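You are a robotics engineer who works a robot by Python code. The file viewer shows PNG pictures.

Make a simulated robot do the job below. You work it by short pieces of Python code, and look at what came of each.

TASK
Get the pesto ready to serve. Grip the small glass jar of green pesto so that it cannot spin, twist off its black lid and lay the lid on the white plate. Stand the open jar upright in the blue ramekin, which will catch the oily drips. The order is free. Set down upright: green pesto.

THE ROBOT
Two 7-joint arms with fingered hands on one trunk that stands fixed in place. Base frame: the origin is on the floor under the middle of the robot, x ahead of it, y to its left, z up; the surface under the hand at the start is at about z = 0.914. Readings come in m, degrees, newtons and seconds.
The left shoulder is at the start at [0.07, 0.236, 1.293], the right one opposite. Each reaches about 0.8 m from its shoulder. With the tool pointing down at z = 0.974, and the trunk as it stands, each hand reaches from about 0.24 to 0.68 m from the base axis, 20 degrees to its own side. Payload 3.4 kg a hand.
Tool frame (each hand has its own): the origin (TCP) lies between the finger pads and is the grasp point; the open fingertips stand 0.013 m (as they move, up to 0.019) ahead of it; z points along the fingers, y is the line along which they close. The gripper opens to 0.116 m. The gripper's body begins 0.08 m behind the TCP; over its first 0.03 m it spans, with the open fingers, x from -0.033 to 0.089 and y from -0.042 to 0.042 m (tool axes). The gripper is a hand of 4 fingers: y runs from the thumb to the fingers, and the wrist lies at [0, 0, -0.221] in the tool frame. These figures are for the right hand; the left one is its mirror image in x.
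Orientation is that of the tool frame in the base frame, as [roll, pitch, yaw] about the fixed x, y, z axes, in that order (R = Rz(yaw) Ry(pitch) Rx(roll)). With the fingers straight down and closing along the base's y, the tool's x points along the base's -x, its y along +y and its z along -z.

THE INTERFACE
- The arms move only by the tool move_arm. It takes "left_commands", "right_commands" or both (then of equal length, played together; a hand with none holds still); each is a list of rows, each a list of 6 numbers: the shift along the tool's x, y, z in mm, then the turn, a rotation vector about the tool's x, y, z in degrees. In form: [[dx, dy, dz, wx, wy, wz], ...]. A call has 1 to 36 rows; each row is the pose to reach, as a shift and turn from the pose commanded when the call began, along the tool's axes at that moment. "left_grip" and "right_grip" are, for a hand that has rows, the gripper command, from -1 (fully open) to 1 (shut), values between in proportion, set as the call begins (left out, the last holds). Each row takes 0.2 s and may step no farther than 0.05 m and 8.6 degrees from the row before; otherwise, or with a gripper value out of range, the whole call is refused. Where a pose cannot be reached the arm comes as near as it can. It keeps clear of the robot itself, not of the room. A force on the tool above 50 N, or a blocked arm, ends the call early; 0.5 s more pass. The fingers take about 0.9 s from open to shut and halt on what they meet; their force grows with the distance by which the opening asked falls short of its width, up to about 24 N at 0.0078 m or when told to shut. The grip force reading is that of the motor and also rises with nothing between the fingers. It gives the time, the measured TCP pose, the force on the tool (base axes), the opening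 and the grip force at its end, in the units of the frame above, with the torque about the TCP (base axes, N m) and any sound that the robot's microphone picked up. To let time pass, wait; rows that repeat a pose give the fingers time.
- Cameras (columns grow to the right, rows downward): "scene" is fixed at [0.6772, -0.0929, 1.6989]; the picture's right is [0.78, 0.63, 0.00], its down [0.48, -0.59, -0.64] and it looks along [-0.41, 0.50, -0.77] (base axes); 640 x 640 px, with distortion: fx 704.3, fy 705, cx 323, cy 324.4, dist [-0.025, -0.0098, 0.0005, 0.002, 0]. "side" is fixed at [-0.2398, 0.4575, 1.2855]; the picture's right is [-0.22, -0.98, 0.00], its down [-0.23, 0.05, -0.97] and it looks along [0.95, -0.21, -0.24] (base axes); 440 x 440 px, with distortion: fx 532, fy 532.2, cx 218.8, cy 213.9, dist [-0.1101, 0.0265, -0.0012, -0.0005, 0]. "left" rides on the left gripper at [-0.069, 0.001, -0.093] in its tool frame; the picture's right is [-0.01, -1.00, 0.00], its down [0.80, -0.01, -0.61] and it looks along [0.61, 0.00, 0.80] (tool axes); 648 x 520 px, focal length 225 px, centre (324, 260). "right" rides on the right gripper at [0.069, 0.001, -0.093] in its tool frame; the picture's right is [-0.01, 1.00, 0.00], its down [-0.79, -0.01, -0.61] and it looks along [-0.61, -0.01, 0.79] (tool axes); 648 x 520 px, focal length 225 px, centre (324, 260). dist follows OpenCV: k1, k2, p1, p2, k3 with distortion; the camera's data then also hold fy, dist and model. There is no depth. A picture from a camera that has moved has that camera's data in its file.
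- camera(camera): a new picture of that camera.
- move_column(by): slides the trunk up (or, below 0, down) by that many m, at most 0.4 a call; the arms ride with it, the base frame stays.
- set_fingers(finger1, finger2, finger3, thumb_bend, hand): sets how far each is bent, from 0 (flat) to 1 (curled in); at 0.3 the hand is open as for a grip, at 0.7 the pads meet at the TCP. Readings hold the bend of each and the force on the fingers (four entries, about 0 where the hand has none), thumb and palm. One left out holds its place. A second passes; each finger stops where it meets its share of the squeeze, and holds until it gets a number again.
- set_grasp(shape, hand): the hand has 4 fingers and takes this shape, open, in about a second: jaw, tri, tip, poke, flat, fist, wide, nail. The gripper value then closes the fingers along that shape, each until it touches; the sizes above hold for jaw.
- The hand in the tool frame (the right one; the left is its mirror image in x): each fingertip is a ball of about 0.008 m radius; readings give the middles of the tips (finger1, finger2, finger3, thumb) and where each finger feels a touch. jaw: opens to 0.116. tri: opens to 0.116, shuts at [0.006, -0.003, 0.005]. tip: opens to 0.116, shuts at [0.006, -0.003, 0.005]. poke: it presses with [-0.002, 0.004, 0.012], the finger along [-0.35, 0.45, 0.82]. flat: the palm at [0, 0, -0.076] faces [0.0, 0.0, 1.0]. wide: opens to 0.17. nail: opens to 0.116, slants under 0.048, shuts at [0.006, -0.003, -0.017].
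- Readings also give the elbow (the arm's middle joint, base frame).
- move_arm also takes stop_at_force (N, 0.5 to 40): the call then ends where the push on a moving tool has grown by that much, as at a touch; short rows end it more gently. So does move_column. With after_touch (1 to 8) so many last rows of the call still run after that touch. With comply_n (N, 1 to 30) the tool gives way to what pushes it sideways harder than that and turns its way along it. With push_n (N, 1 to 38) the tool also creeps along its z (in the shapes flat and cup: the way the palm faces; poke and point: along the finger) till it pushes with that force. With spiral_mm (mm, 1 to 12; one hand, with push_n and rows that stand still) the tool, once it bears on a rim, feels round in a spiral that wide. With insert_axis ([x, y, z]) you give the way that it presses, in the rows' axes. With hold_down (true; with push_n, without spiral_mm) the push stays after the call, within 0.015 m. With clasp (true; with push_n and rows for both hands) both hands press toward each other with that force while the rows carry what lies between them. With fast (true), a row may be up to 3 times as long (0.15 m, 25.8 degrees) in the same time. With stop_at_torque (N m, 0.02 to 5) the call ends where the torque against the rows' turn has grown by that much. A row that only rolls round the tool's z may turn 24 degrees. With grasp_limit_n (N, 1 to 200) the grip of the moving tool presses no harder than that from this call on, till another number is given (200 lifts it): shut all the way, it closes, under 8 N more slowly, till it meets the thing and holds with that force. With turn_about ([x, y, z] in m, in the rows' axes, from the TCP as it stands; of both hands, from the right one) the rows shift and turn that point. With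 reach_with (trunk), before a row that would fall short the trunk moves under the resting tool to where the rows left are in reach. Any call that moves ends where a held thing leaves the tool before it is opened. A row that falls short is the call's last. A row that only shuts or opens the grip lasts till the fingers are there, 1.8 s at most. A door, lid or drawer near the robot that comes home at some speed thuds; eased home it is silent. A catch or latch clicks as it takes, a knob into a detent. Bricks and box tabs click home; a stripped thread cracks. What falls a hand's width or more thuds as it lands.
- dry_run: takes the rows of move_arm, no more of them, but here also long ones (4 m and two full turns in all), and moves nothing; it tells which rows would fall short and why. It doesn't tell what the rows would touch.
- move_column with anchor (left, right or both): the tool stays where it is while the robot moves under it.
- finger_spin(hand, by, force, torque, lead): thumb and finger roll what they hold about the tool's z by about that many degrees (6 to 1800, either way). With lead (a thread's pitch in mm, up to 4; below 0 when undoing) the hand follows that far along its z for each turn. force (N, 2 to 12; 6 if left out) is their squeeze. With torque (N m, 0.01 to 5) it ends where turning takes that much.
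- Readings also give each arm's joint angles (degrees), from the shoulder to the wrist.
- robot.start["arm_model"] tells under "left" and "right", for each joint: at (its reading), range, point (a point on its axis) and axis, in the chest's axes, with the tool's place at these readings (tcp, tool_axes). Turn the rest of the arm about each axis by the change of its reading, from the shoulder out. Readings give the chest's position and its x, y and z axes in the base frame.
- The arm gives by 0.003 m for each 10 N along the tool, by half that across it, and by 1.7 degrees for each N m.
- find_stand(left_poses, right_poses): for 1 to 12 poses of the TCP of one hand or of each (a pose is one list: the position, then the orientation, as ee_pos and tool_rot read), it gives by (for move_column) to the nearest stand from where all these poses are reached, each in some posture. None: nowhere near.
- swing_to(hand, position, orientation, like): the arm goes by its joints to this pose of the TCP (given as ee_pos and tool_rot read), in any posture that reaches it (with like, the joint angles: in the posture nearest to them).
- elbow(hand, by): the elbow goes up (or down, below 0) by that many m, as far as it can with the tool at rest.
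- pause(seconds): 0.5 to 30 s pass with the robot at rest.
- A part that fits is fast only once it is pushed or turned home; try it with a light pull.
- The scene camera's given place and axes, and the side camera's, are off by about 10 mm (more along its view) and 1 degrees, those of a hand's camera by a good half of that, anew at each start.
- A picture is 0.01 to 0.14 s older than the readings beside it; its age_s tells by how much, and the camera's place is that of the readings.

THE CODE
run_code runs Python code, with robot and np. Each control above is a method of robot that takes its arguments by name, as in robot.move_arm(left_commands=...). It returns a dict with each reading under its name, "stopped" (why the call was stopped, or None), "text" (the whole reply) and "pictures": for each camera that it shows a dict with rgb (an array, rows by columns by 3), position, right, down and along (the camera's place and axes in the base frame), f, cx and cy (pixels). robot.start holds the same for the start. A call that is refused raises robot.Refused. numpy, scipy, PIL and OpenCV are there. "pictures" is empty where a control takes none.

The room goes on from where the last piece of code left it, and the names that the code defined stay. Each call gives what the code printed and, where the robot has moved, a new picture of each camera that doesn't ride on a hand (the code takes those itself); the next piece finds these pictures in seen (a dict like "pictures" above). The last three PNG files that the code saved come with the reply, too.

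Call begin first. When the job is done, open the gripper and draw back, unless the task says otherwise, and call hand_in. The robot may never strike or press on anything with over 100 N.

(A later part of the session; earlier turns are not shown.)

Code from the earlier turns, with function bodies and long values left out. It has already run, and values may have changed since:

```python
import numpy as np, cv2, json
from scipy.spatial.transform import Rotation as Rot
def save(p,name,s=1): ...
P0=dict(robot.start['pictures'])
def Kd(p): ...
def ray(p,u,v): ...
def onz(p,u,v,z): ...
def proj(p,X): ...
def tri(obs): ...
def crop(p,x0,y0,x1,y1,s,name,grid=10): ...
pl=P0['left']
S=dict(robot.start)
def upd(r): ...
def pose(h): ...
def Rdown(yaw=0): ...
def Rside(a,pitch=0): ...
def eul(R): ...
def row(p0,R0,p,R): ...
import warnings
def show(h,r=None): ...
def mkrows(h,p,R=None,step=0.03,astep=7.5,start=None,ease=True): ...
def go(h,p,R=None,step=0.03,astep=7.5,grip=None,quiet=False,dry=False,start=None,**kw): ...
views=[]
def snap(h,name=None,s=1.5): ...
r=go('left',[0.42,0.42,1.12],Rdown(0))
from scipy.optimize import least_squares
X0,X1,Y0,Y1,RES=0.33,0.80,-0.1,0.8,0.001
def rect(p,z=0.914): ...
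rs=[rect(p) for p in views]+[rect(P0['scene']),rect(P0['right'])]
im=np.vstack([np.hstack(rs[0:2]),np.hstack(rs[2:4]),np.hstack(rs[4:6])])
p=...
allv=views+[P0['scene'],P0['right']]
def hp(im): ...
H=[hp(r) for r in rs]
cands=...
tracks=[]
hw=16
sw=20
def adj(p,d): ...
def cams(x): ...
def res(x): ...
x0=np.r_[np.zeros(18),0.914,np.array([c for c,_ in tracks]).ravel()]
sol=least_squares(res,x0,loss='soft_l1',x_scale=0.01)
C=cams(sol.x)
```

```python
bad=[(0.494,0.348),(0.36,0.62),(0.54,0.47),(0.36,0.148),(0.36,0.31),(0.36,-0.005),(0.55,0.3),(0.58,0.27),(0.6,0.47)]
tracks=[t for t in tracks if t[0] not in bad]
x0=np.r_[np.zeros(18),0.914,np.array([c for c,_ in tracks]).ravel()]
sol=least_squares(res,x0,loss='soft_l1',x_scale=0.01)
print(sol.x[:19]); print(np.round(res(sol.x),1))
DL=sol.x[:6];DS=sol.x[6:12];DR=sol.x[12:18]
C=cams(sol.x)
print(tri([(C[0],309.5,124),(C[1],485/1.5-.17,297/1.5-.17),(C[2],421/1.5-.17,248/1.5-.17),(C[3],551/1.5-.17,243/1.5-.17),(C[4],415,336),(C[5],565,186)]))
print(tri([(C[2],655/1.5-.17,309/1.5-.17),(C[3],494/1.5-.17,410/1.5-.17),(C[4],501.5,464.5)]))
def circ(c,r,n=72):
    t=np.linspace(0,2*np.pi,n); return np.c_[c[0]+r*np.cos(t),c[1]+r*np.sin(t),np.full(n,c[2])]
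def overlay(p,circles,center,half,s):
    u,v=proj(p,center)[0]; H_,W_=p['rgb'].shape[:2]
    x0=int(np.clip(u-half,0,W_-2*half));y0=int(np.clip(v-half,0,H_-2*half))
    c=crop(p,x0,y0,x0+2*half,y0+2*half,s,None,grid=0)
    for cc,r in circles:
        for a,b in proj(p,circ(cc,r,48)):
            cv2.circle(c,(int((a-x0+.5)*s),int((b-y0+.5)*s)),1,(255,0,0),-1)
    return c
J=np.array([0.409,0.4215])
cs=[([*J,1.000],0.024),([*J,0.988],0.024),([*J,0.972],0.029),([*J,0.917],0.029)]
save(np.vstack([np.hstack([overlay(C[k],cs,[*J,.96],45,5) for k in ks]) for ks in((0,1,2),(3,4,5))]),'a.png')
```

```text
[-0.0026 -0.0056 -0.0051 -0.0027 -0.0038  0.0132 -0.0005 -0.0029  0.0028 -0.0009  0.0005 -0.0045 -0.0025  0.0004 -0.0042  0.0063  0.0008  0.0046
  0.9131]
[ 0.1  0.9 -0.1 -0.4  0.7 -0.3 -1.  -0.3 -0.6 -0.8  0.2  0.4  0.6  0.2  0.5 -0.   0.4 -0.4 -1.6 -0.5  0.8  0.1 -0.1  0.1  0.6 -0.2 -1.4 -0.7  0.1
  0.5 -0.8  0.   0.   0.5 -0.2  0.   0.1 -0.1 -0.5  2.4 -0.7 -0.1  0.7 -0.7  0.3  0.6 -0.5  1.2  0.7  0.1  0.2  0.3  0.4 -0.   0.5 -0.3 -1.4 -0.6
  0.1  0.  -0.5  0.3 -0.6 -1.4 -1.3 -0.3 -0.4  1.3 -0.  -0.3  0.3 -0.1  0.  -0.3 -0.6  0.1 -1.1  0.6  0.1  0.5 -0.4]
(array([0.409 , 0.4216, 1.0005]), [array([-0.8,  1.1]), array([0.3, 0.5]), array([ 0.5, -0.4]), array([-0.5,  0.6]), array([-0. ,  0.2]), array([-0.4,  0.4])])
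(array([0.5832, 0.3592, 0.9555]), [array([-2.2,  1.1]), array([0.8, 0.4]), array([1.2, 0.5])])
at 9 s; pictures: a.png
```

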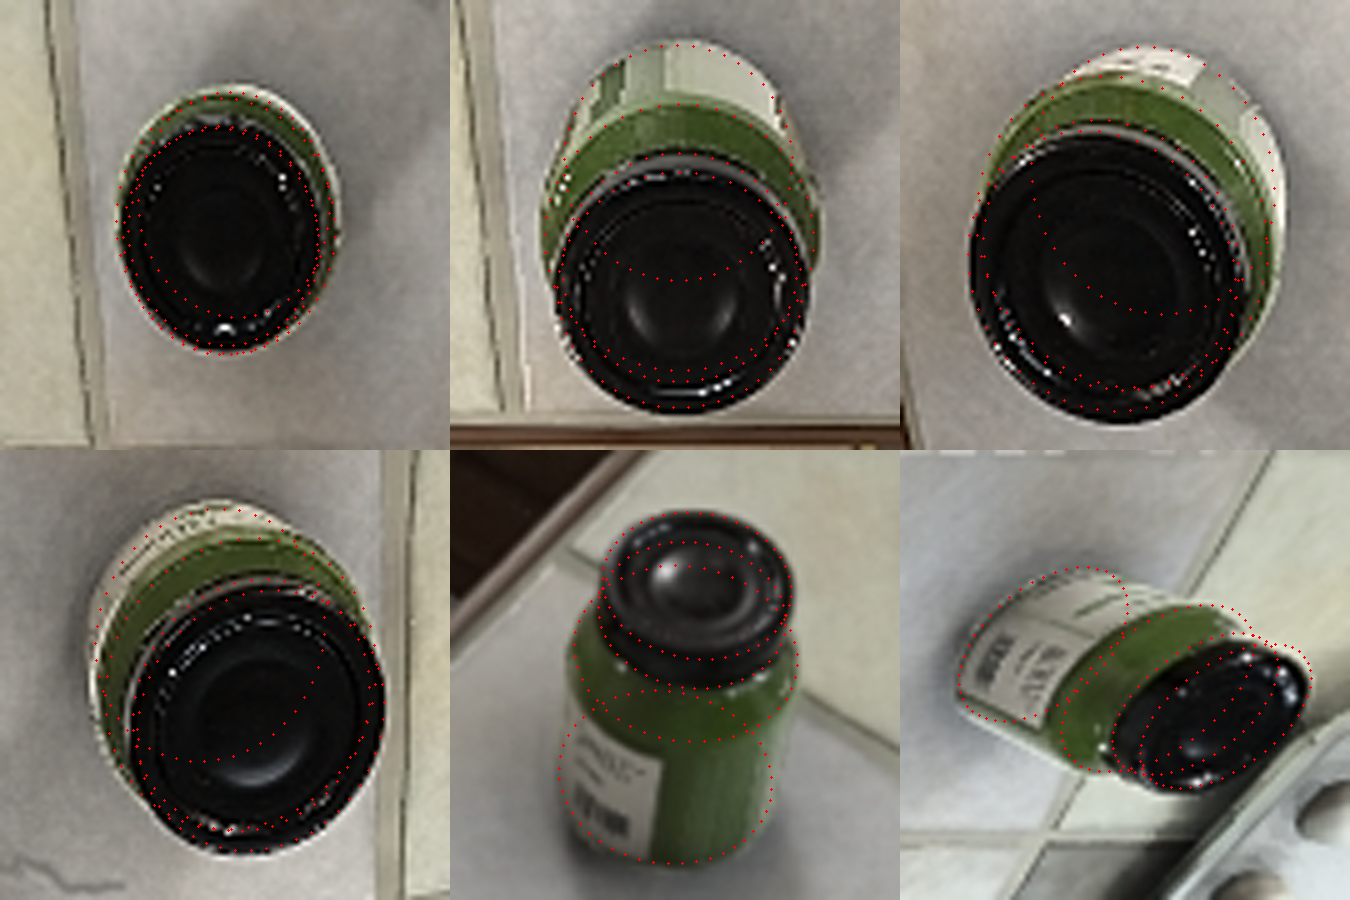

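```python
def fitcirc(cams_,c0,r0,w=4,sign=None,ch=None):
    c=np.array(list(c0)+[r0])
    for it in range(4):
        pts=[]
        for p,mask in cams_:
            g=p['rgb'].astype(np.float32); 
            g=ch(g)
            g=cv2.GaussianBlur(g,(0,0),0.7)
            t=np.linspace(0,2*np.pi,60,endpoint=False)
            for a in t:
                e=np.array([np.cos(a),np.sin(a),0])
                rr=np.linspace(-w,w,41)/1000
                uv=proj(p,c[:3]+np.outer(c[3]+rr,e)).astype(np.float32)
                if uv.min()<2 or uv[:,0].max()>g.shape[1]-3 or uv[:,1].max()>g.shape[0]-3: continue
                val=cv2.remap(g,uv[None,:,0],uv[None,:,1],cv2.INTER_CUBIC)[0]
                d=sign*(val[4:]-val[:-4]); k=d.argmax()
                if d[k]>3 and 0<k<len(d)-1: pts.append((p,uv[k+2]))
        rays=[ray(p,*uv) for p,uv in pts]; O=np.array([o for o,_ in rays]);D=np.array([d for _,d in rays])
        def f(x):
            Q=O+D*((x[2]-O[:,2])/D[:,2])[:,None]; return (np.linalg.norm(Q[:,:2]-x[:2],axis=1)-x[3])*1000
        s=least_squares(f,c,loss='cauchy',f_scale=0.7,x_scale=0.001); c=s.x
    return c,len(pts),np.median(abs(s.fun))
RAM=fitcirc([(C[2],0),(C[3],0),(C[4],0)],[0.583,0.359,0.956],0.041,w=4,sign=1,ch=lambda g:g[...,2]-g[...,0]); print(RAM)
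PL=fitcirc([(C[k],0) for k in range(6)],[0.45,0.238,0.93],0.1,w=10,sign=-1,ch=lambda g:g.mean(2)); print(PL)
rc=RAM[0]
cs=[(rc[:3],rc[3]),([*rc[:2],0.918],0.037),([*rc[:2],rc[2]],0.038)]
save(np.hstack([overlay(C[k],cs,[*rc[:2],.94],50,5) for k in (2,3,4)]),'a.png')
pc=PL[0]
save(np.hstack([overlay(C[k],[(pc[:3],pc[3]),([*pc[:2],0.918],0.06)],[*pc[:2],.92],120,2) for k in (1,2,4)]),'b.png')
```

```text
(array([0.5818, 0.3577, 0.9593, 0.0424]), 175, np.float64(0.41659747868365293))
(array([0.4482, 0.2379, 0.9338, 0.1012]), 334, np.float64(0.9182481631647075))
at 9 s; pictures: a.png, b.png
```

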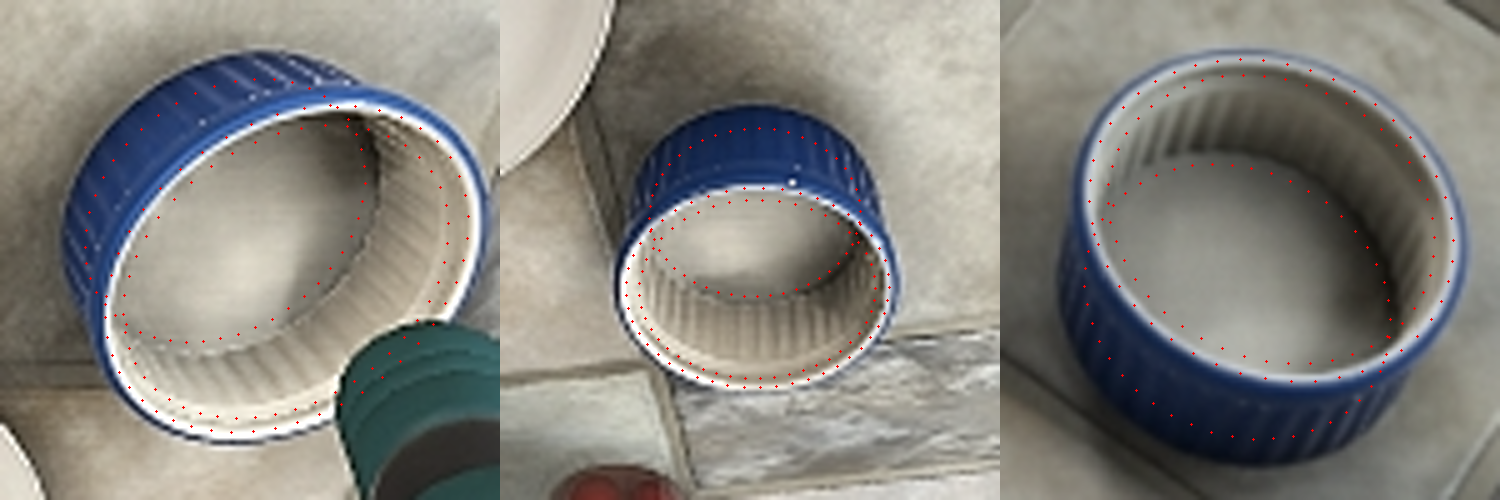

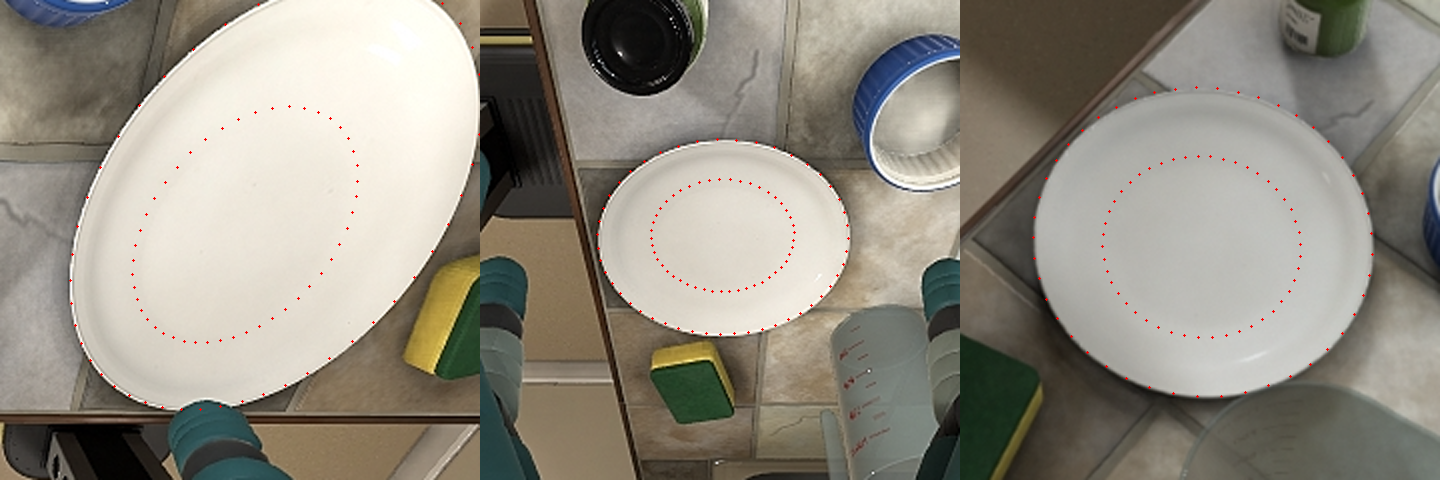

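```python
AM=robot.start['arm_model']
def fk(h,q,chest=None):
    m=AM[h]; R=np.eye(3);t=np.zeros(3);pts=[]
    for i in range(7):
        a=np.array(m['axis'][i]);a=a/np.linalg.norm(a);p=np.array(m['point'][i])
        pts.append(R@p+t)
        Ri=Rot.from_rotvec(a*np.radians(q[i]-m['at'][i])).as_matrix()
        t=t+R@(p-Ri@p);R=R@Ri
    tcp=R@np.array(m['tcp'])+t; Rt=R@np.array(m['tool_axes']).T
    c=np.array(S['chest position']) if chest is None else np.array([0.004,0.002,chest]); A=np.array(S['chest axes']).T
    return c+A@tcp,Rot.from_matrix(A@Rt),np.array([c+A@p for p in pts])
print(fk('left',S['left_joint angles'])[0],S['left_ee_pos'])
def iks(h,p,R,chest=None,n=30,seed=0):
    rg=np.array(AM[h]['range']);rng=np.random.default_rng(seed);out=[]
    for k in range(n):
        q0=rg[:,0]+(rg[:,1]-rg[:,0])*(0.15+0.7*rng.random(7))
        def f(q):
            a,B,_=fk(h,q,chest); return np.r_[(a-p)*1000,(B.inv()*R).as_rotvec(degrees=True)*3,0.02*(q-rg.mean(1))/(rg[:,1]-rg[:,0])*10]
        s=least_squares(f,q0,bounds=(rg[:,0]+3,rg[:,1]-3),max_nfev=60)
        if np.abs(s.fun[:6]).max()<1 and not any(np.abs(s.x-o).max()<8 for o in out): out.append(s.x)
    return out
W=np.array([0.39,-0.10])
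for a in (25,45):
  for ch in (1.294,1.2):
    print(a,ch)
    for q in iks('right',np.r_[W,0.953],Rside(a),ch,n=8): print(np.round(q),fk('right',q,ch)[2][3])
for ch in (1.294,1.2):
    print('left',ch)
    for q in iks('left',np.r_[W,1.0],Rdown(0),ch,n=8): print(np.round(q),fk('left',q,ch)[2][3])
```

```text
[0.4216 0.3772 1.1421] [0.4212, 0.379, 1.1401]
25 1.294
[ 15.  54. -86. 114.  91.  57.  34.] [ 0.1222 -0.4409  1.118 ]
[ -26.   38.  -37.  114. -119.  -28. -136.] [-0.0063 -0.3899  1.0799]
[-37.  19. -19. 114.   6.  17.  87.] [-0.0646 -0.316   1.069 ]
[  -2.   51.  -66.  114.  -96.  -47. -146.] [ 0.0761 -0.4336  1.103 ]
[  10.   54.  -80.  114.  -91.  -54. -146.] [ 0.1091 -0.4399  1.1136]
25 1.2
[ 15.  64. -79. 135. 104.  54.  20.] [ 0.1143 -0.4688  1.0602]
[ -40.   29.  -20.  135.  -98.   -9. -164.] [-0.0641 -0.3578  0.9942]
[-42.  22. -17. 135.  51.   3.  42.] [-0.0811 -0.329   0.9911]
[  -6.   60.  -57.  135.  -80.  -44. -163.] [ 0.0698 -0.4599  1.0406]
[  23.   64.  -87.  135.  -75.  -57. -159.] [ 0.1293 -0.4697  1.0673]
45 1.294
[ 20.  62. -84. 110.  66.  41.  63.] [ 0.1276 -0.4635  1.1502]
[165. 129. 139. 110.  30.  26.  87.] [ 0.0446 -0.4378  1.1092]
[-28.  35. -20. 110. -21.  25. 128.] [-0.0133 -0.3842  1.0786]
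[   6.   60.  -68.  110. -123.  -35. -112.] [ 0.0999 -0.4597  1.1369]
[  22.   62.  -86.  110. -113.  -42. -118.] [ 0.131  -0.4637  1.1519]
45 1.2
[ 17.  74. -73. 130.  79.  33.  53.] [ 0.1099 -0.4907  1.104 ]
[-30.  52. -19. 130.  16.  11. 103.] [ 0.0075 -0.4448  1.0331]
[   6.   72.  -61.  130. -104.  -29. -126.] [ 0.0965 -0.4889  1.0951]
[  17.   74.  -73.  130. -101.  -33. -127.] [ 0.1099 -0.4907  1.1041]
left 1.294
[  55.   -6.  -68.   84.   51. -107.  166.] [0.2986 0.1816 1.149 ]
[  79.   -2.  -92.   84. -101.   87.   -4.] [0.3389 0.1999 1.2408]
left 1.2
[ 83.  -2. -80.  85. -98. 100.  -4.] [0.3424 0.1972 1.1731]
at 9 s; pictures: none, as the robot has not moved
```

```python
A_=35
r=upd(robot.swing_to(hand='right',position=[0.34,-0.22,1.13],orientation=eul(Rside(A_,10)),like=[30,70,-80,120,80,45,48]))
print(r['text'])
p=snap('right','r.png'); rviews=[p]
```

```text
Traceback (most recent call last):
  File "code10", line 3, in <module>
    r=upd(robot.swing_to(hand='right',position=[0.34,-0.22,1.13],orientation=eul(Rside(A_,10)),like=[30,70,-80,120,80,45,48]))
          ~~~~~~~~~~~~~~^^^^^^^^^^^^^^^^^^^^^^^^^^^^^^^^^^^^^^^^^^^^^^^^^^^^^^^^^^^^^^^^^^^^^^^^^^^^^^^^^^^^^^^^^^^^^^^^^^^^^
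Refused: it found no way there; nothing moved
at 9 s; pictures: scene, side
```

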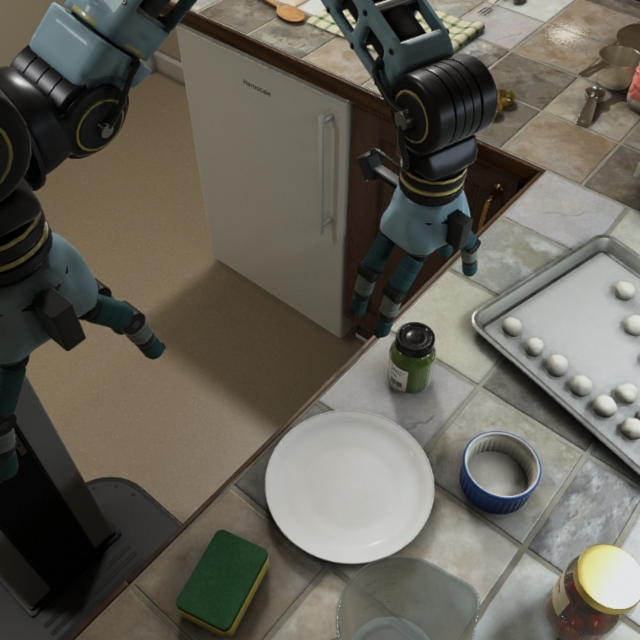

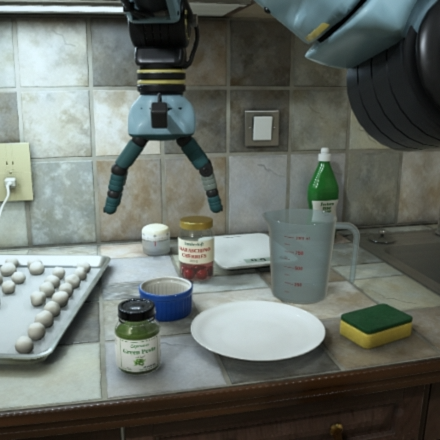

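```python
go('right',[0.40,-0.2,1.17],Rdown(110),dry=True)
go('right',[0.40,-0.2,1.17],Rdown(110))
go('right',[0.42,-0.2,1.13],Rside(A_,90),dry=True)
go('right',[0.42,-0.2,1.13],Rside(A_,90))
rviews=[snap('right','r.png')]
go('right',[0.42,-0.17,1.07],Rside(A_,40),dry=True)
go('right',[0.36,-0.17,1.02],Rside(A_,0),dry=True)
```

```text
every row is in reach
right fingertips at the last pose, as now bent (base frame): [[0.344, -0.241, 1.165], [0.331, -0.206, 1.165], [0.455, -0.16, 1.165], [0.468, -0.196, 1.165]]
right pos [0.3989, -0.1999, 1.1687] rot [179.9, 0.0, -69.9] F [-0.4, -1.1, 0.5] T [0.01, -0.02, 0.01] w 0.1156 gf 0.0 q [116.0, 57.4, -100.5, 118.9, -72.4, 93.4, 40.7] elb [0.2246, -0.4497, 1.3643] chest 1.2935 stopped None
every row is in reach
right fingertips at the last pose, as now bent (base frame): [[0.475, -0.244, 1.127], [0.443, -0.266, 1.127], [0.368, -0.158, 1.127], [0.399, -0.136, 1.127]]
right pos [0.4212, -0.2021, 1.1313] rot [179.9, 0.0, 35.2] F [0.4, 0.1, 0.4] T [0.01, 0.0, -0.01] w 0.1156 gf 0.0 q [106.4, 56.3, -97.5, 116.1, -79.3, 91.6, -65.8] elb [0.2372, -0.4488, 1.3374] chest 1.2939 stopped None
right hand would fall short: row 8, 9 (row 8: joint 4 at its end (1 is at the shoulder); short by 0.007 m and 5.0 degrees; the last pose is in reach with the trunk moved by 0.05 m; with reach_with the robot looks for a place from which the rows are in reach)
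right fingertips at the last pose, as now bent (base frame): [[0.471, -0.214, 1.082], [0.451, -0.228, 1.052], [0.376, -0.119, 1.053], [0.396, -0.105, 1.082]]
right hand would fall short: row 6, 7, 8, 9, 10, 11, 12, 13, 14, 15 (row 6: joint 4 at its end (1 is at the shoulder); short by 0.005 m and 3.0 degrees; another posture of the arm reaches the last pose; with reach_with the robot looks for a place from which the rows are in reach)
right fingertips at the last pose, as now bent (base frame): [[0.402, -0.22, 1.039], [0.402, -0.219, 1.001], [0.327, -0.111, 1.001], [0.327, -0.111, 1.039]]
at 18 s; pictures: scene, side, r.png
```

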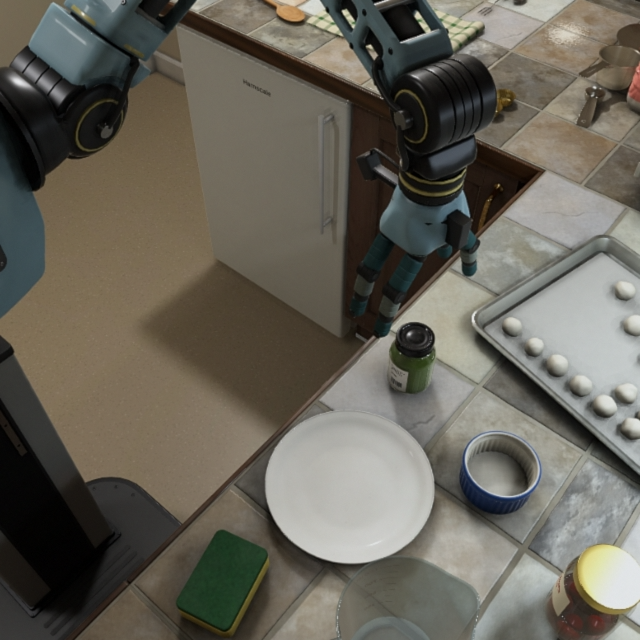

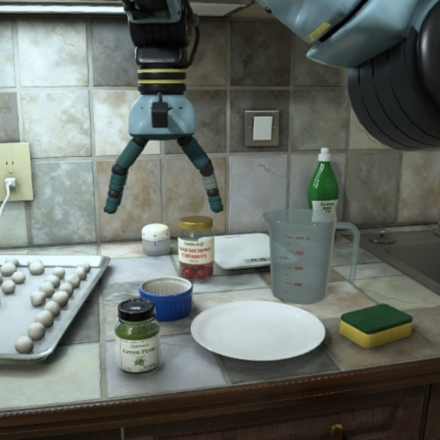

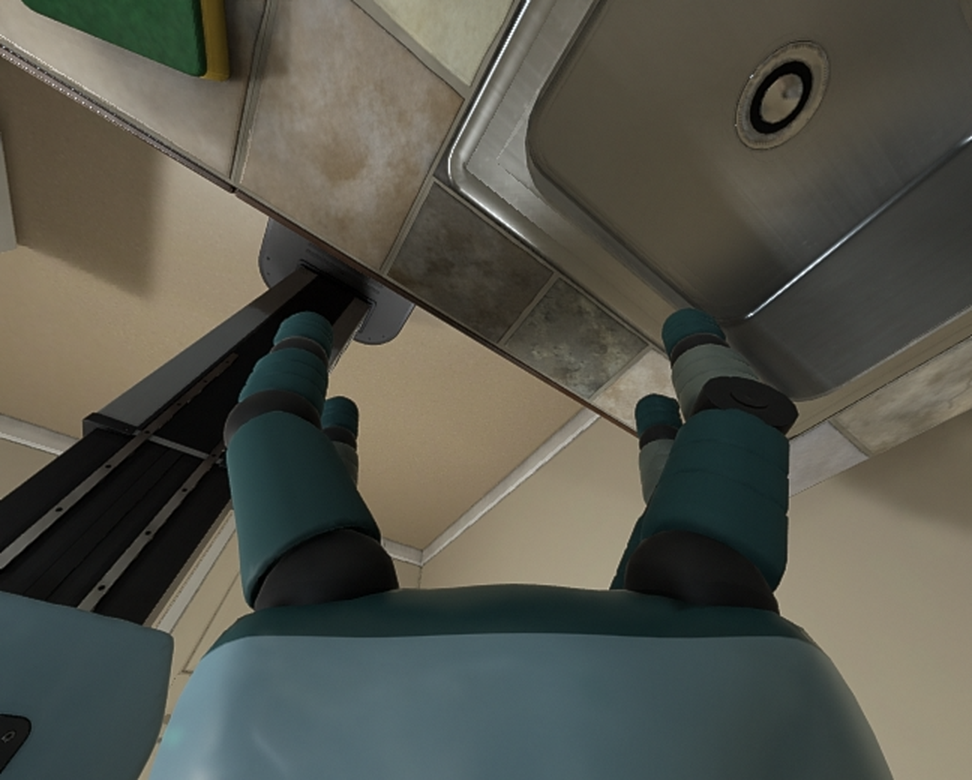

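```python
r=go('right',[0.47,-0.14,1.03],Rside(A_,42),dry=True)
if 'every row' in r['text']:
    go('right',[0.47,-0.14,1.03],Rside(A_,42)); rviews.append(snap('right','r.png'))
    go('right',[0.35,-0.14,0.99],Rside(A_,0),dry=True)
```

```text
every row is in reach
right fingertips at the last pose, as now bent (base frame): [[0.521, -0.184, 1.041], [0.501, -0.198, 1.013], [0.425, -0.09, 1.013], [0.446, -0.075, 1.042]]
right pos [0.4696, -0.138, 1.0314] rot [-179.7, -48.2, 34.7] F [0.4, 0.2, -0.1] T [0.0, 0.0, 0.04] w 0.1156 gf 0.2 q [80.1, 70.6, -104.9, 132.2, -147.4, 36.7, -36.9] elb [0.1854, -0.4828, 1.2664] chest 1.2954 stopped None
every row is in reach
right fingertips at the last pose, as now bent (base frame): [[0.393, -0.192, 1.008], [0.393, -0.192, 0.97], [0.317, -0.083, 0.97], [0.317, -0.083, 1.008]]
at 20 s; pictures: scene, side, r.png
```

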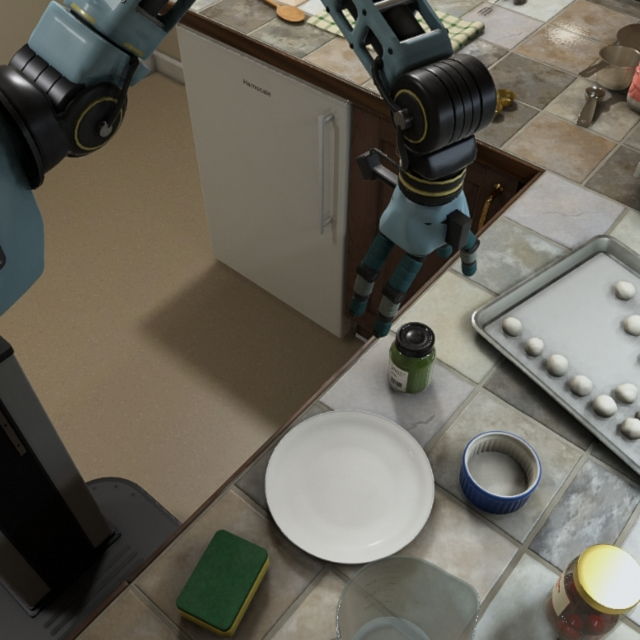

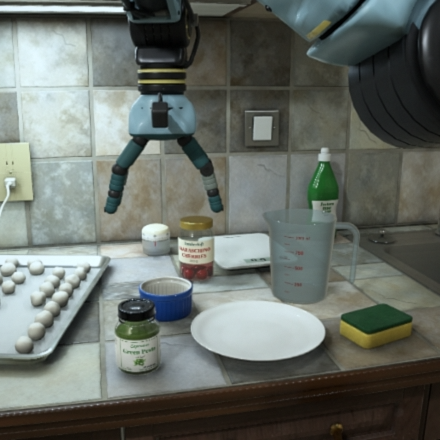

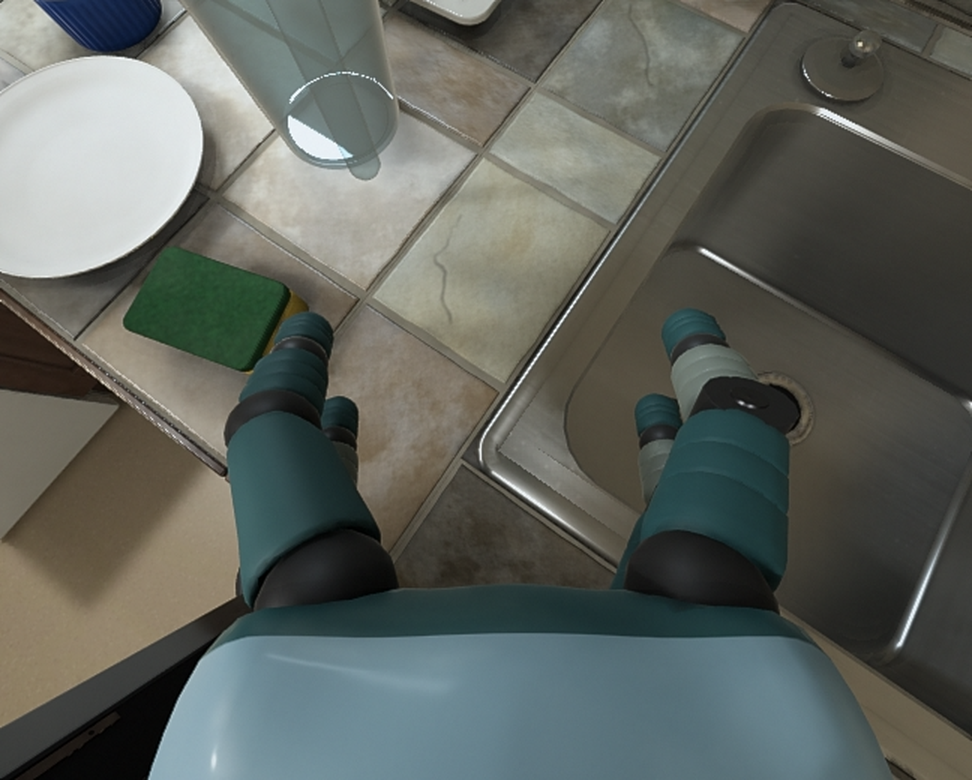

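```python
W=np.array([0.39,-0.09]); dA=np.array([np.cos(np.radians(A_)),np.sin(np.radians(A_)),0])
go('right',[0.36,-0.13,0.995],Rside(A_,0))
pre=np.r_[W,0.975]-0.115*dA
r=go('right',pre,Rside(A_,0),dry=True)
if 'every row' in r['text']:
    go('right',pre,Rside(A_,0)); rviews.append(snap('right','r.png'))
    go('right',np.r_[W,0.95],Rside(A_,0),dry=True)
```

```text
right pos [0.3602, -0.1294, 0.9942] rot [61.1, -89.8, 153.7] F [0.1, 0.3, -0.1] T [-0.01, -0.01, 0.0] w 0.1156 gf 0.1 q [-35.9, 53.3, -26.6, 124.9, -130.2, -26.3, -117.2] elb [-0.0136, -0.4478, 1.1366] chest 1.2933 stopped None
every row is in reach
right fingertips at the last pose, as now bent (base frame): [[0.338, -0.208, 0.994], [0.338, -0.208, 0.956], [0.262, -0.1, 0.956], [0.263, -0.1, 0.994]]
right pos [0.2957, -0.1586, 0.9752] rot [-118.2, -89.8, -26.9] F [1.3, -0.3, 0.0] T [0.03, -0.01, -0.01] w 0.1156 gf 0.0 q [-48.2, 61.3, -26.9, 123.5, -133.7, -41.6, -115.7] elb [-0.0204, -0.471, 1.1783] chest 1.2933 stopped None
every row is in reach
right fingertips at the last pose, as now bent (base frame): [[0.433, -0.139, 0.969], [0.433, -0.139, 0.931], [0.357, -0.031, 0.931], [0.357, -0.031, 0.969]]
at 26 s; pictures: scene, side, r.png
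```

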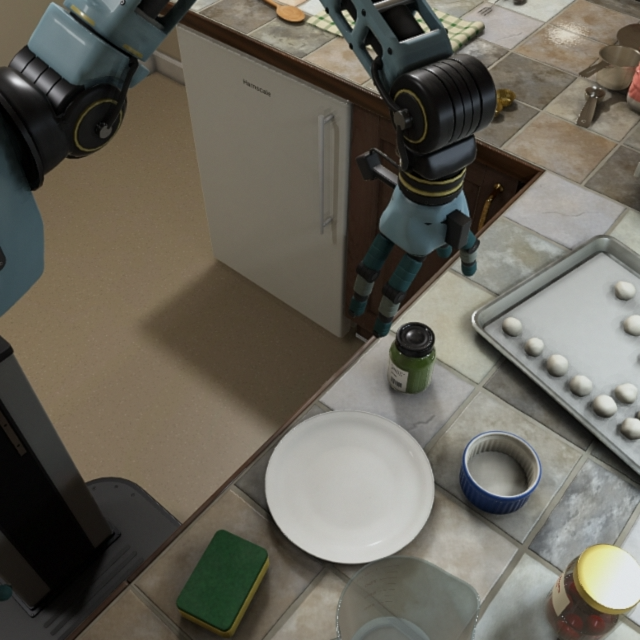

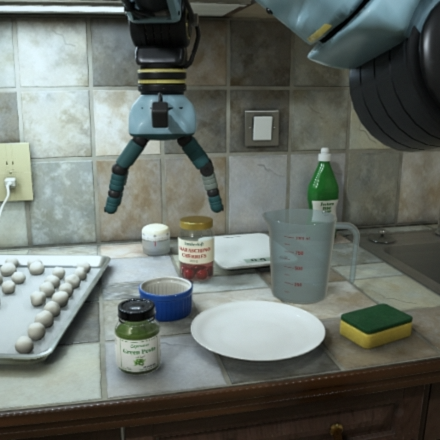

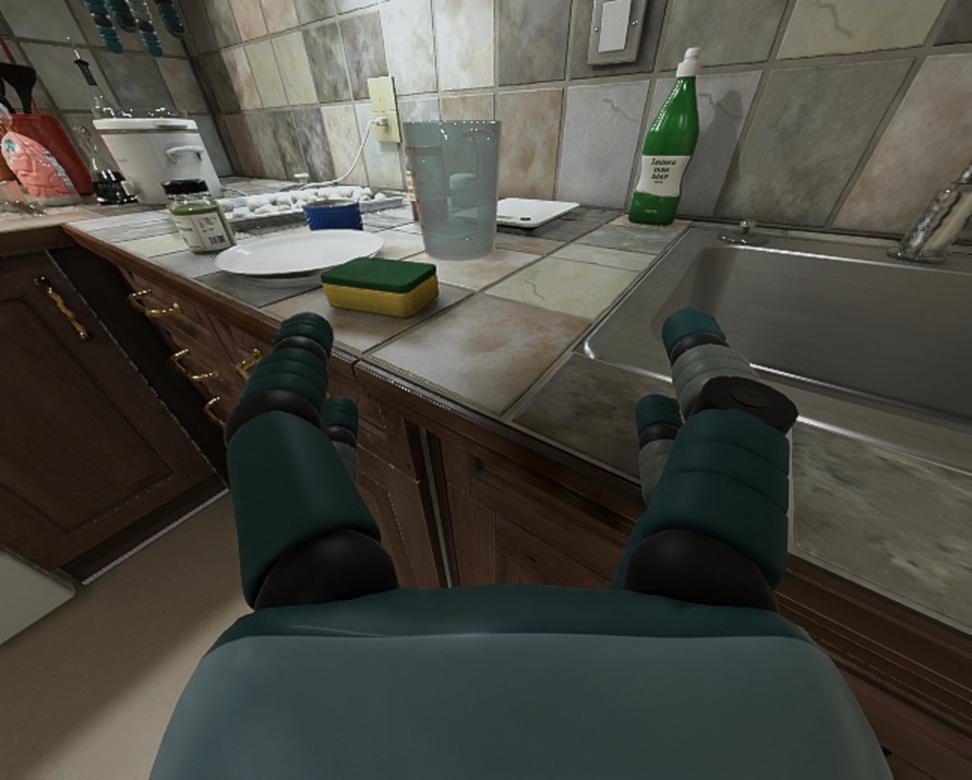

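```python
def gval(w): return float(np.clip(1-2*w/0.116,-1,1))
def hold(h,grip=None,n=3,**kw):
    a={h+'_commands':[[0,0,0,0,0,0]]*n}
    if grip is not None: a[h+'_grip']=grip
    r=upd(robot.move_arm(**a,**kw)); return r
J=np.array([0.409,0.4216])
go('left',[*J,1.12],Rdown(60))
go('left',[*J,1.06],Rdown(-60))
for w in (0.036,0.05,0.07):
    hold('left',gval(w)); print(w,S['left_width'],S['left_fingertips'],S['left_bend'])
p=snap('left'); q=adj(p,DL)
cs=[([*J,1.000],0.0245),([*J,0.972],0.0295)]
save(overlay(q,cs,[*J,.99],130,3),'a.png')
print(S['text'])
```

```text
left pos [0.4086, 0.4231, 1.1209] rot [179.9, -0.1, -120.3] F [-0.6, -0.5, -0.1] T [-0.02, 0.0, -0.02] w 0.116 gf 0.1 q [-9.1, 111.9, 4.5, 107.1, -70.4, 79.1, -12.5] elb [0.1161, 0.4888, 1.3906] chest 1.2933 stopped None
left pos [0.4094, 0.4202, 1.0607] rot [-179.8, 0.0, 120.3] F [0.9, -1.2, 1.2] T [0.02, 0.01, 0.01] w 0.116 gf 0.0 q [-21.0, 104.9, 10.6, 108.0, -79.7, 75.5, -128.9] elb [0.1208, 0.4973, 1.3546] chest 1.2933 stopped None
0.036 0.0349 [[-0.0193, 0.0259, 0.0042], [0.0191, 0.0254, 0.0039], [0.019, -0.0251, 0.0042], [-0.0192, -0.024, 0.0047]] [0.58, 0.58, 0.58, 0.58]
0.05 0.049 [[-0.0185, 0.0318, 0.0035], [0.0197, 0.0319, 0.004], [0.019, -0.033, 0.0039], [-0.0194, -0.0334, 0.0053]] [0.53, 0.53, 0.53, 0.53]
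0.07 0.0695 [[-0.0182, 0.0433, 0.0043], [0.0193, 0.0427, 0.0039], [0.0195, -0.0434, 0.0038], [-0.0182, -0.0419, 0.0054]] [0.46, 0.46, 0.46, 0.46]
clock: 38.1
left_ee_pos: [0.4092, 0.42, 1.0605]
left_tool_rot: [-179.8, 0.0, 120.5]
left_contact_force: [-0.4, 0.4, 0.5]
left_mean force: [-0.3, 0.04, -0.16]
left_wrist_torque: [0.01, -0.03, -0.01]
left_width: 0.0695
left_grasp_force: 0.0
left_shape: jaw
left_bend: [0.46, 0.46, 0.46, 0.46]
left_finger forces: [0.1, 0.1, 0.0, 0.1, 0.0, 0.1]
left_fingertips: [[-0.0182, 0.0433, 0.0043], [0.0193, 0.0427, 0.0039], [0.0195, -0.0434, 0.0038], [-0.0182, -0.0419, 0.0054]]
left_joint angles: [-21.0, 104.9, 10.5, 108.1, -79.7, 75.5, -128.8]
left_elbow: [0.1208, 0.4973, 1.3546]
right_ee_pos: [0.2955, -0.1583, 0.9751]
right_tool_rot: [-120.9, -89.7, -24.2]
right_contact_force: [0.8, -0.3, -0.1]
right_mean force: [-0.12, 0.04, 0.2]
right_wrist_torque: [0.0, -0.02, -0.01]
right_width: 0.1156
right_grasp_force: 0.1
right_shape: jaw
right_bend: [0.3, 0.3, 0.3, 0.3]
right_finger forces: [0.0, 0.0, 0.0, 0.0, 0.0, 0.1]
right_fingertips: [[0.019, 0.0657, 0.005], [-0.0187, 0.0662, 0.0047], [-0.0189, -0.0668, 0.0053], [0.0193, -0.0662, 0.0052]]
right_joint angles: [-48.2, 61.3, -26.9, 123.5, -133.7, -41.6, -115.6]
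right_elbow: [-0.0204, -0.471, 1.1783]
left joints allow a turn about the tool's z of: [40.0, -320.0]
trunk travel left (down, up): [-0.8, 0.14]
chest position: [0.0019, 0.0005, 1.2933]
chest axes: [[1.0, 0.0, -0.001], [0.0, 1.0, -0.0004], [0.001, 0.0004, 1.0]]
at 38 s; pictures: scene, side, a.png
```

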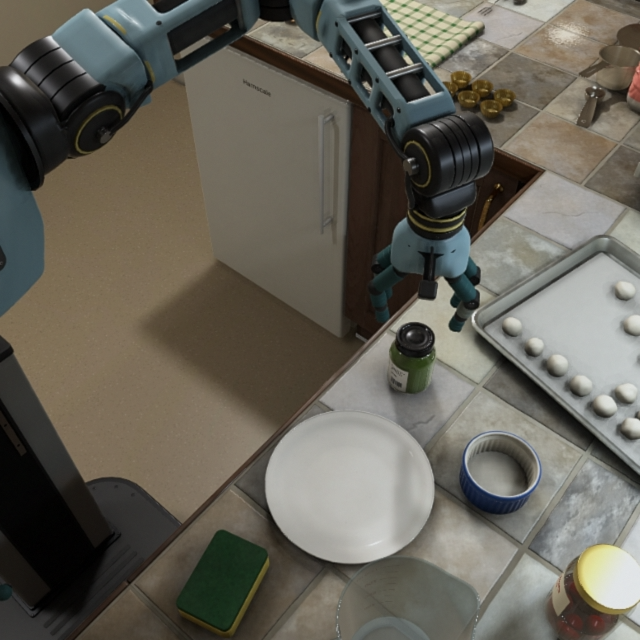

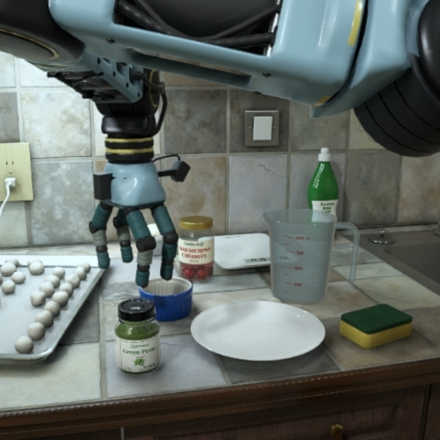

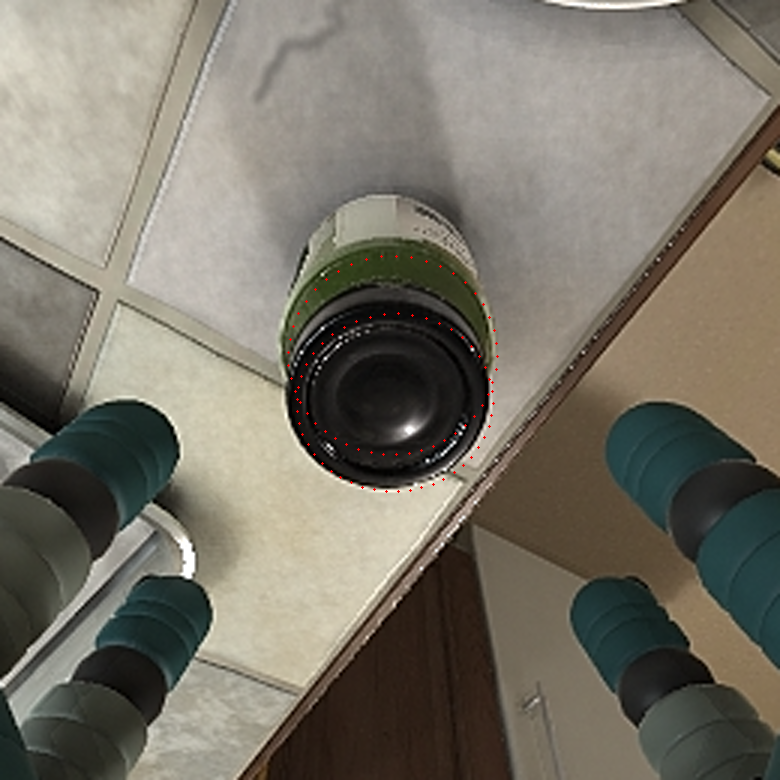

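```python
J=np.array([0.4095,0.4222])
go('left',[*J,1.02],Rdown(-60),step=0.015)
go('left',[*J,0.998],Rdown(-60),step=0.008,stop_at_force=6)
def shots(center,name='a.png',cs=[],hs=('left','right','side','scene'),half=dict(left=150,right=150,side=50,scene=75)):
    out=[];ps={}
    for h in hs:
        p=snap(h); q=adj(p,dict(left=DL,right=DR,scene=DS,side=np.zeros(6))[h]); ps[h]=q
        out.append(overlay(q,cs if h!='side' else [],center,half[h],600//(2*half[h])))
    im=np.hstack(out) if len(out)<4 else np.vstack([np.hstack(out[:2]),np.hstack(out[2:])])
    save(im,name); return ps
ps=shots([*J,0.985],hs=('left','side'))
```

```text
left pos [0.4104, 0.4236, 1.0185] rot [179.9, 0.3, 119.9] F [-0.5, 0.3, -0.3] T [0.02, 0.01, 0.01] w 0.0695 gf 0.0 q [-28.7, 105.8, 10.8, 107.1, -81.6, 67.8, -129.2] elb [0.1326, 0.5004, 1.3484] chest 1.2933 stopped None
left pos [0.4092, 0.4221, 0.9989] rot [179.9, -0.3, 119.9] F [0.1, 0.1, -0.2] T [-0.03, 0.01, -0.02] w 0.0695 gf 0.0 q [-34.1, 107.9, 11.9, 106.5, -81.7, 63.8, -128.4] elb [0.1433, 0.4959, 1.3544] chest 1.2933 stopped None
at 41 s; pictures: scene, side, a.png
```

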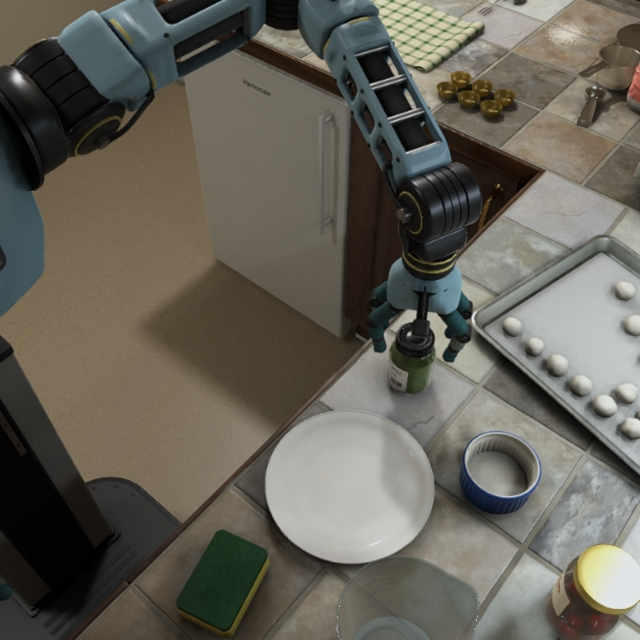

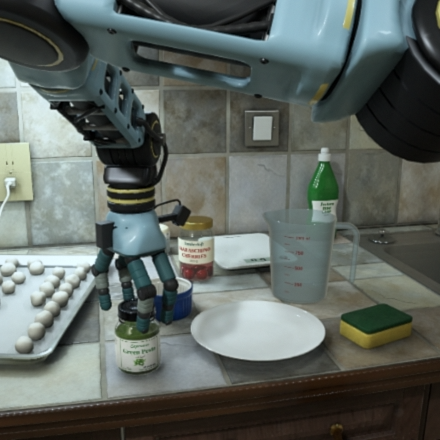

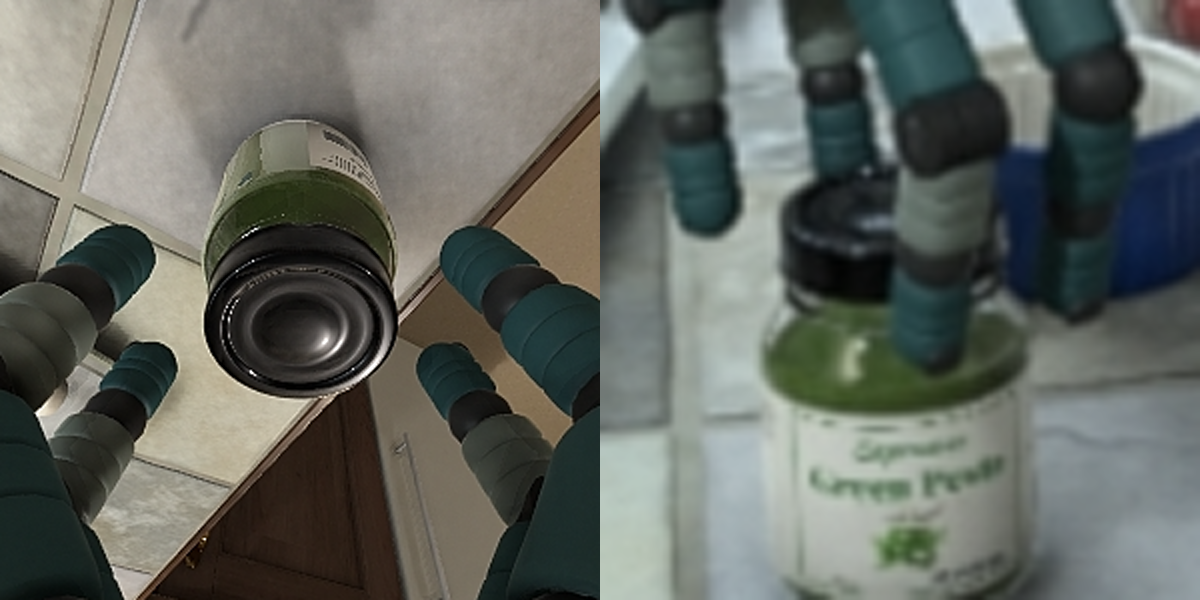

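```python
hold('left',gval(0.048),n=3)
r=hold('left',1.0,n=6)
def fing(h):
    print('\n'.join(l for l in S['text'].split('\n') if l.startswith(h) or not l.startswith(('left','right','chest','trunk'))))
fing('left')
ps=shots([*J,0.985],hs=('left','side'))
```

```text
clock: 44.5
left_ee_pos: [0.4098, 0.4209, 0.998]
left_tool_rot: [179.9, -0.3, 119.9]
left_contact_force: [-0.6, -0.2, -0.5]
left_mean force: [-0.08, -0.27, -0.16]
left_wrist_torque: [0.0, 0.0, 0.02]
left_width: 0.034
left_grasp_force: 16.2
left_shape: jaw
left_bend: [0.59, 0.6, 0.6, 0.58]
left_finger forces: [16.8, 14.7, 16.0, 0.0, 15.6, 0.0]
left_fingertips: [[-0.0192, 0.0235, 0.0046], [0.0189, 0.0227, 0.0036], [0.0192, -0.0231, 0.0039], [-0.0191, -0.0229, 0.004]]
left_touch: [[-0.0154, 0.0201, 0.0043], [0.0147, 0.0191, 0.0041], [0.0167, -0.0176, 0.0041], [-0.0156, -0.0213, 0.0033]]
left_joint angles: [-34.1, 107.8, 11.8, 106.5, -81.8, 63.7, -128.3]
left_elbow: [0.1429, 0.4935, 1.3528]
left joints allow a turn about the tool's z of: [40.0, -320.0]
at 45 s; pictures: scene, side, a.png
```

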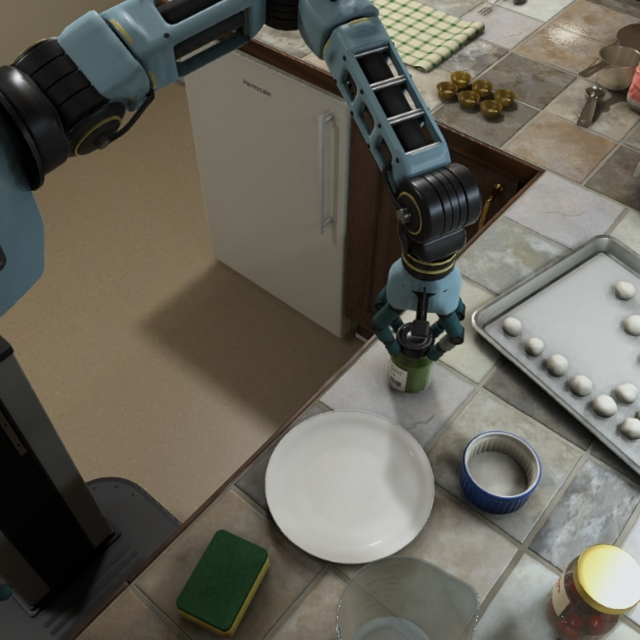

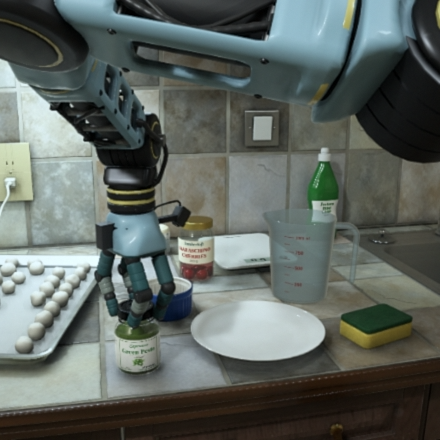

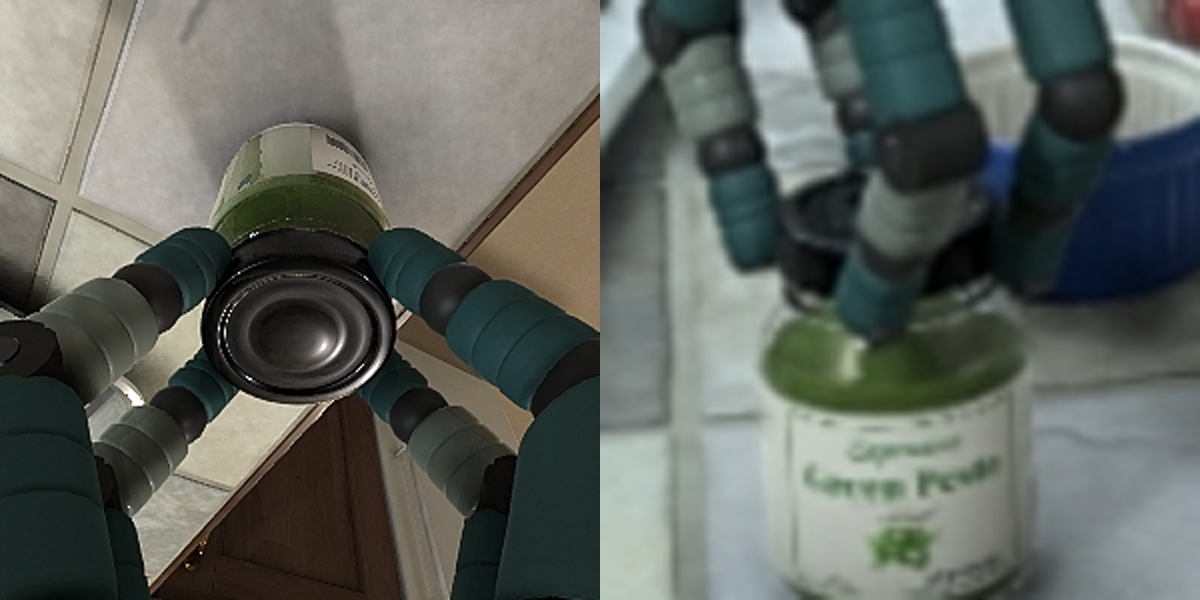

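```python
go('left',[*J,1.012],Rdown(-60),step=0.005)
go('left',[*J,1.07],Rdown(-60),step=0.015)
upd(robot.pause(seconds=1)); fing('left')
ps=shots([*J,1.04],hs=('left','side'))
go('left',[0.40,0.15,1.07],Rdown(-90),dry=True)
go('left',[*W,1.07],Rdown(-130),dry=True)
```

```text
left pos [0.41, 0.4235, 1.0114] rot [179.9, -0.2, 119.9] F [-0.1, 0.8, -3.2] T [0.01, 0.0, 0.0] w 0.0338 gf 24.0 q [-30.5, 106.7, 10.9, 107.1, -81.7, 66.4, -128.7] elb [0.1385, 0.4966, 1.3509] chest 1.2933 stopped None
left pos [0.4077, 0.4225, 1.0704] rot [179.9, 0.4, 119.9] F [-0.9, -1.2, -2.1] T [0.01, 0.01, -0.03] w 0.0337 gf 24.5 q [-17.5, 102.9, 9.8, 108.7, -80.6, 78.2, -129.3] elb [0.1171, 0.501, 1.3476] chest 1.2937 stopped None
clock: 48.8
left_ee_pos: [0.4078, 0.4225, 1.0704]
left_tool_rot: [179.9, 0.3, 119.9]
left_contact_force: [-0.6, 0.3, -3.0]
left_mean force: [-0.03, 0.12, -2.72]
left_wrist_torque: [0.02, 0.01, 0.03]
left_width: 0.0336
left_grasp_force: 24.0
left_shape: jaw
left_bend: [0.59, 0.61, 0.6, 0.58]
left_finger forces: [25.1, 21.9, 24.9, 0.0, 22.6, 0.0]
left_fingertips: [[-0.0192, 0.0235, 0.0046], [0.0189, 0.0227, 0.0036], [0.0191, -0.0218, 0.004], [-0.0191, -0.0229, 0.004]]
left_touch: [[-0.016, 0.0199, 0.0036], [0.0152, 0.0194, 0.0035], [0.016, -0.0176, 0.0036], [-0.0161, -0.0204, 0.0042]]
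left_joint angles: [-17.5, 103.0, 9.9, 108.6, -80.6, 78.2, -129.3]
left_elbow: [0.1165, 0.5015, 1.3465]
every row is in reach
left fingertips at the last pose, as now bent (base frame): [[0.426, 0.131, 1.067], [0.424, 0.169, 1.067], [0.38, 0.169, 1.067], [0.378, 0.131, 1.067]]
left hand would fall short: row 13, 14, 15, 16, 17, 18, 19, 20 (row 13: joint 1, 2 at its end (1 is at the shoulder); short by 0.005 m and 1.0 degrees; another posture of the arm reaches the last pose; with reach_with the robot looks for a place from which the rows are in reach)
left fingertips at the last pose, as now bent (base frame): [[0.398, -0.12, 1.068], [0.421, -0.09, 1.067], [0.387, -0.061, 1.067], [0.361, -0.089, 1.068]]
at 49 s; pictures: scene, side, a.png
```

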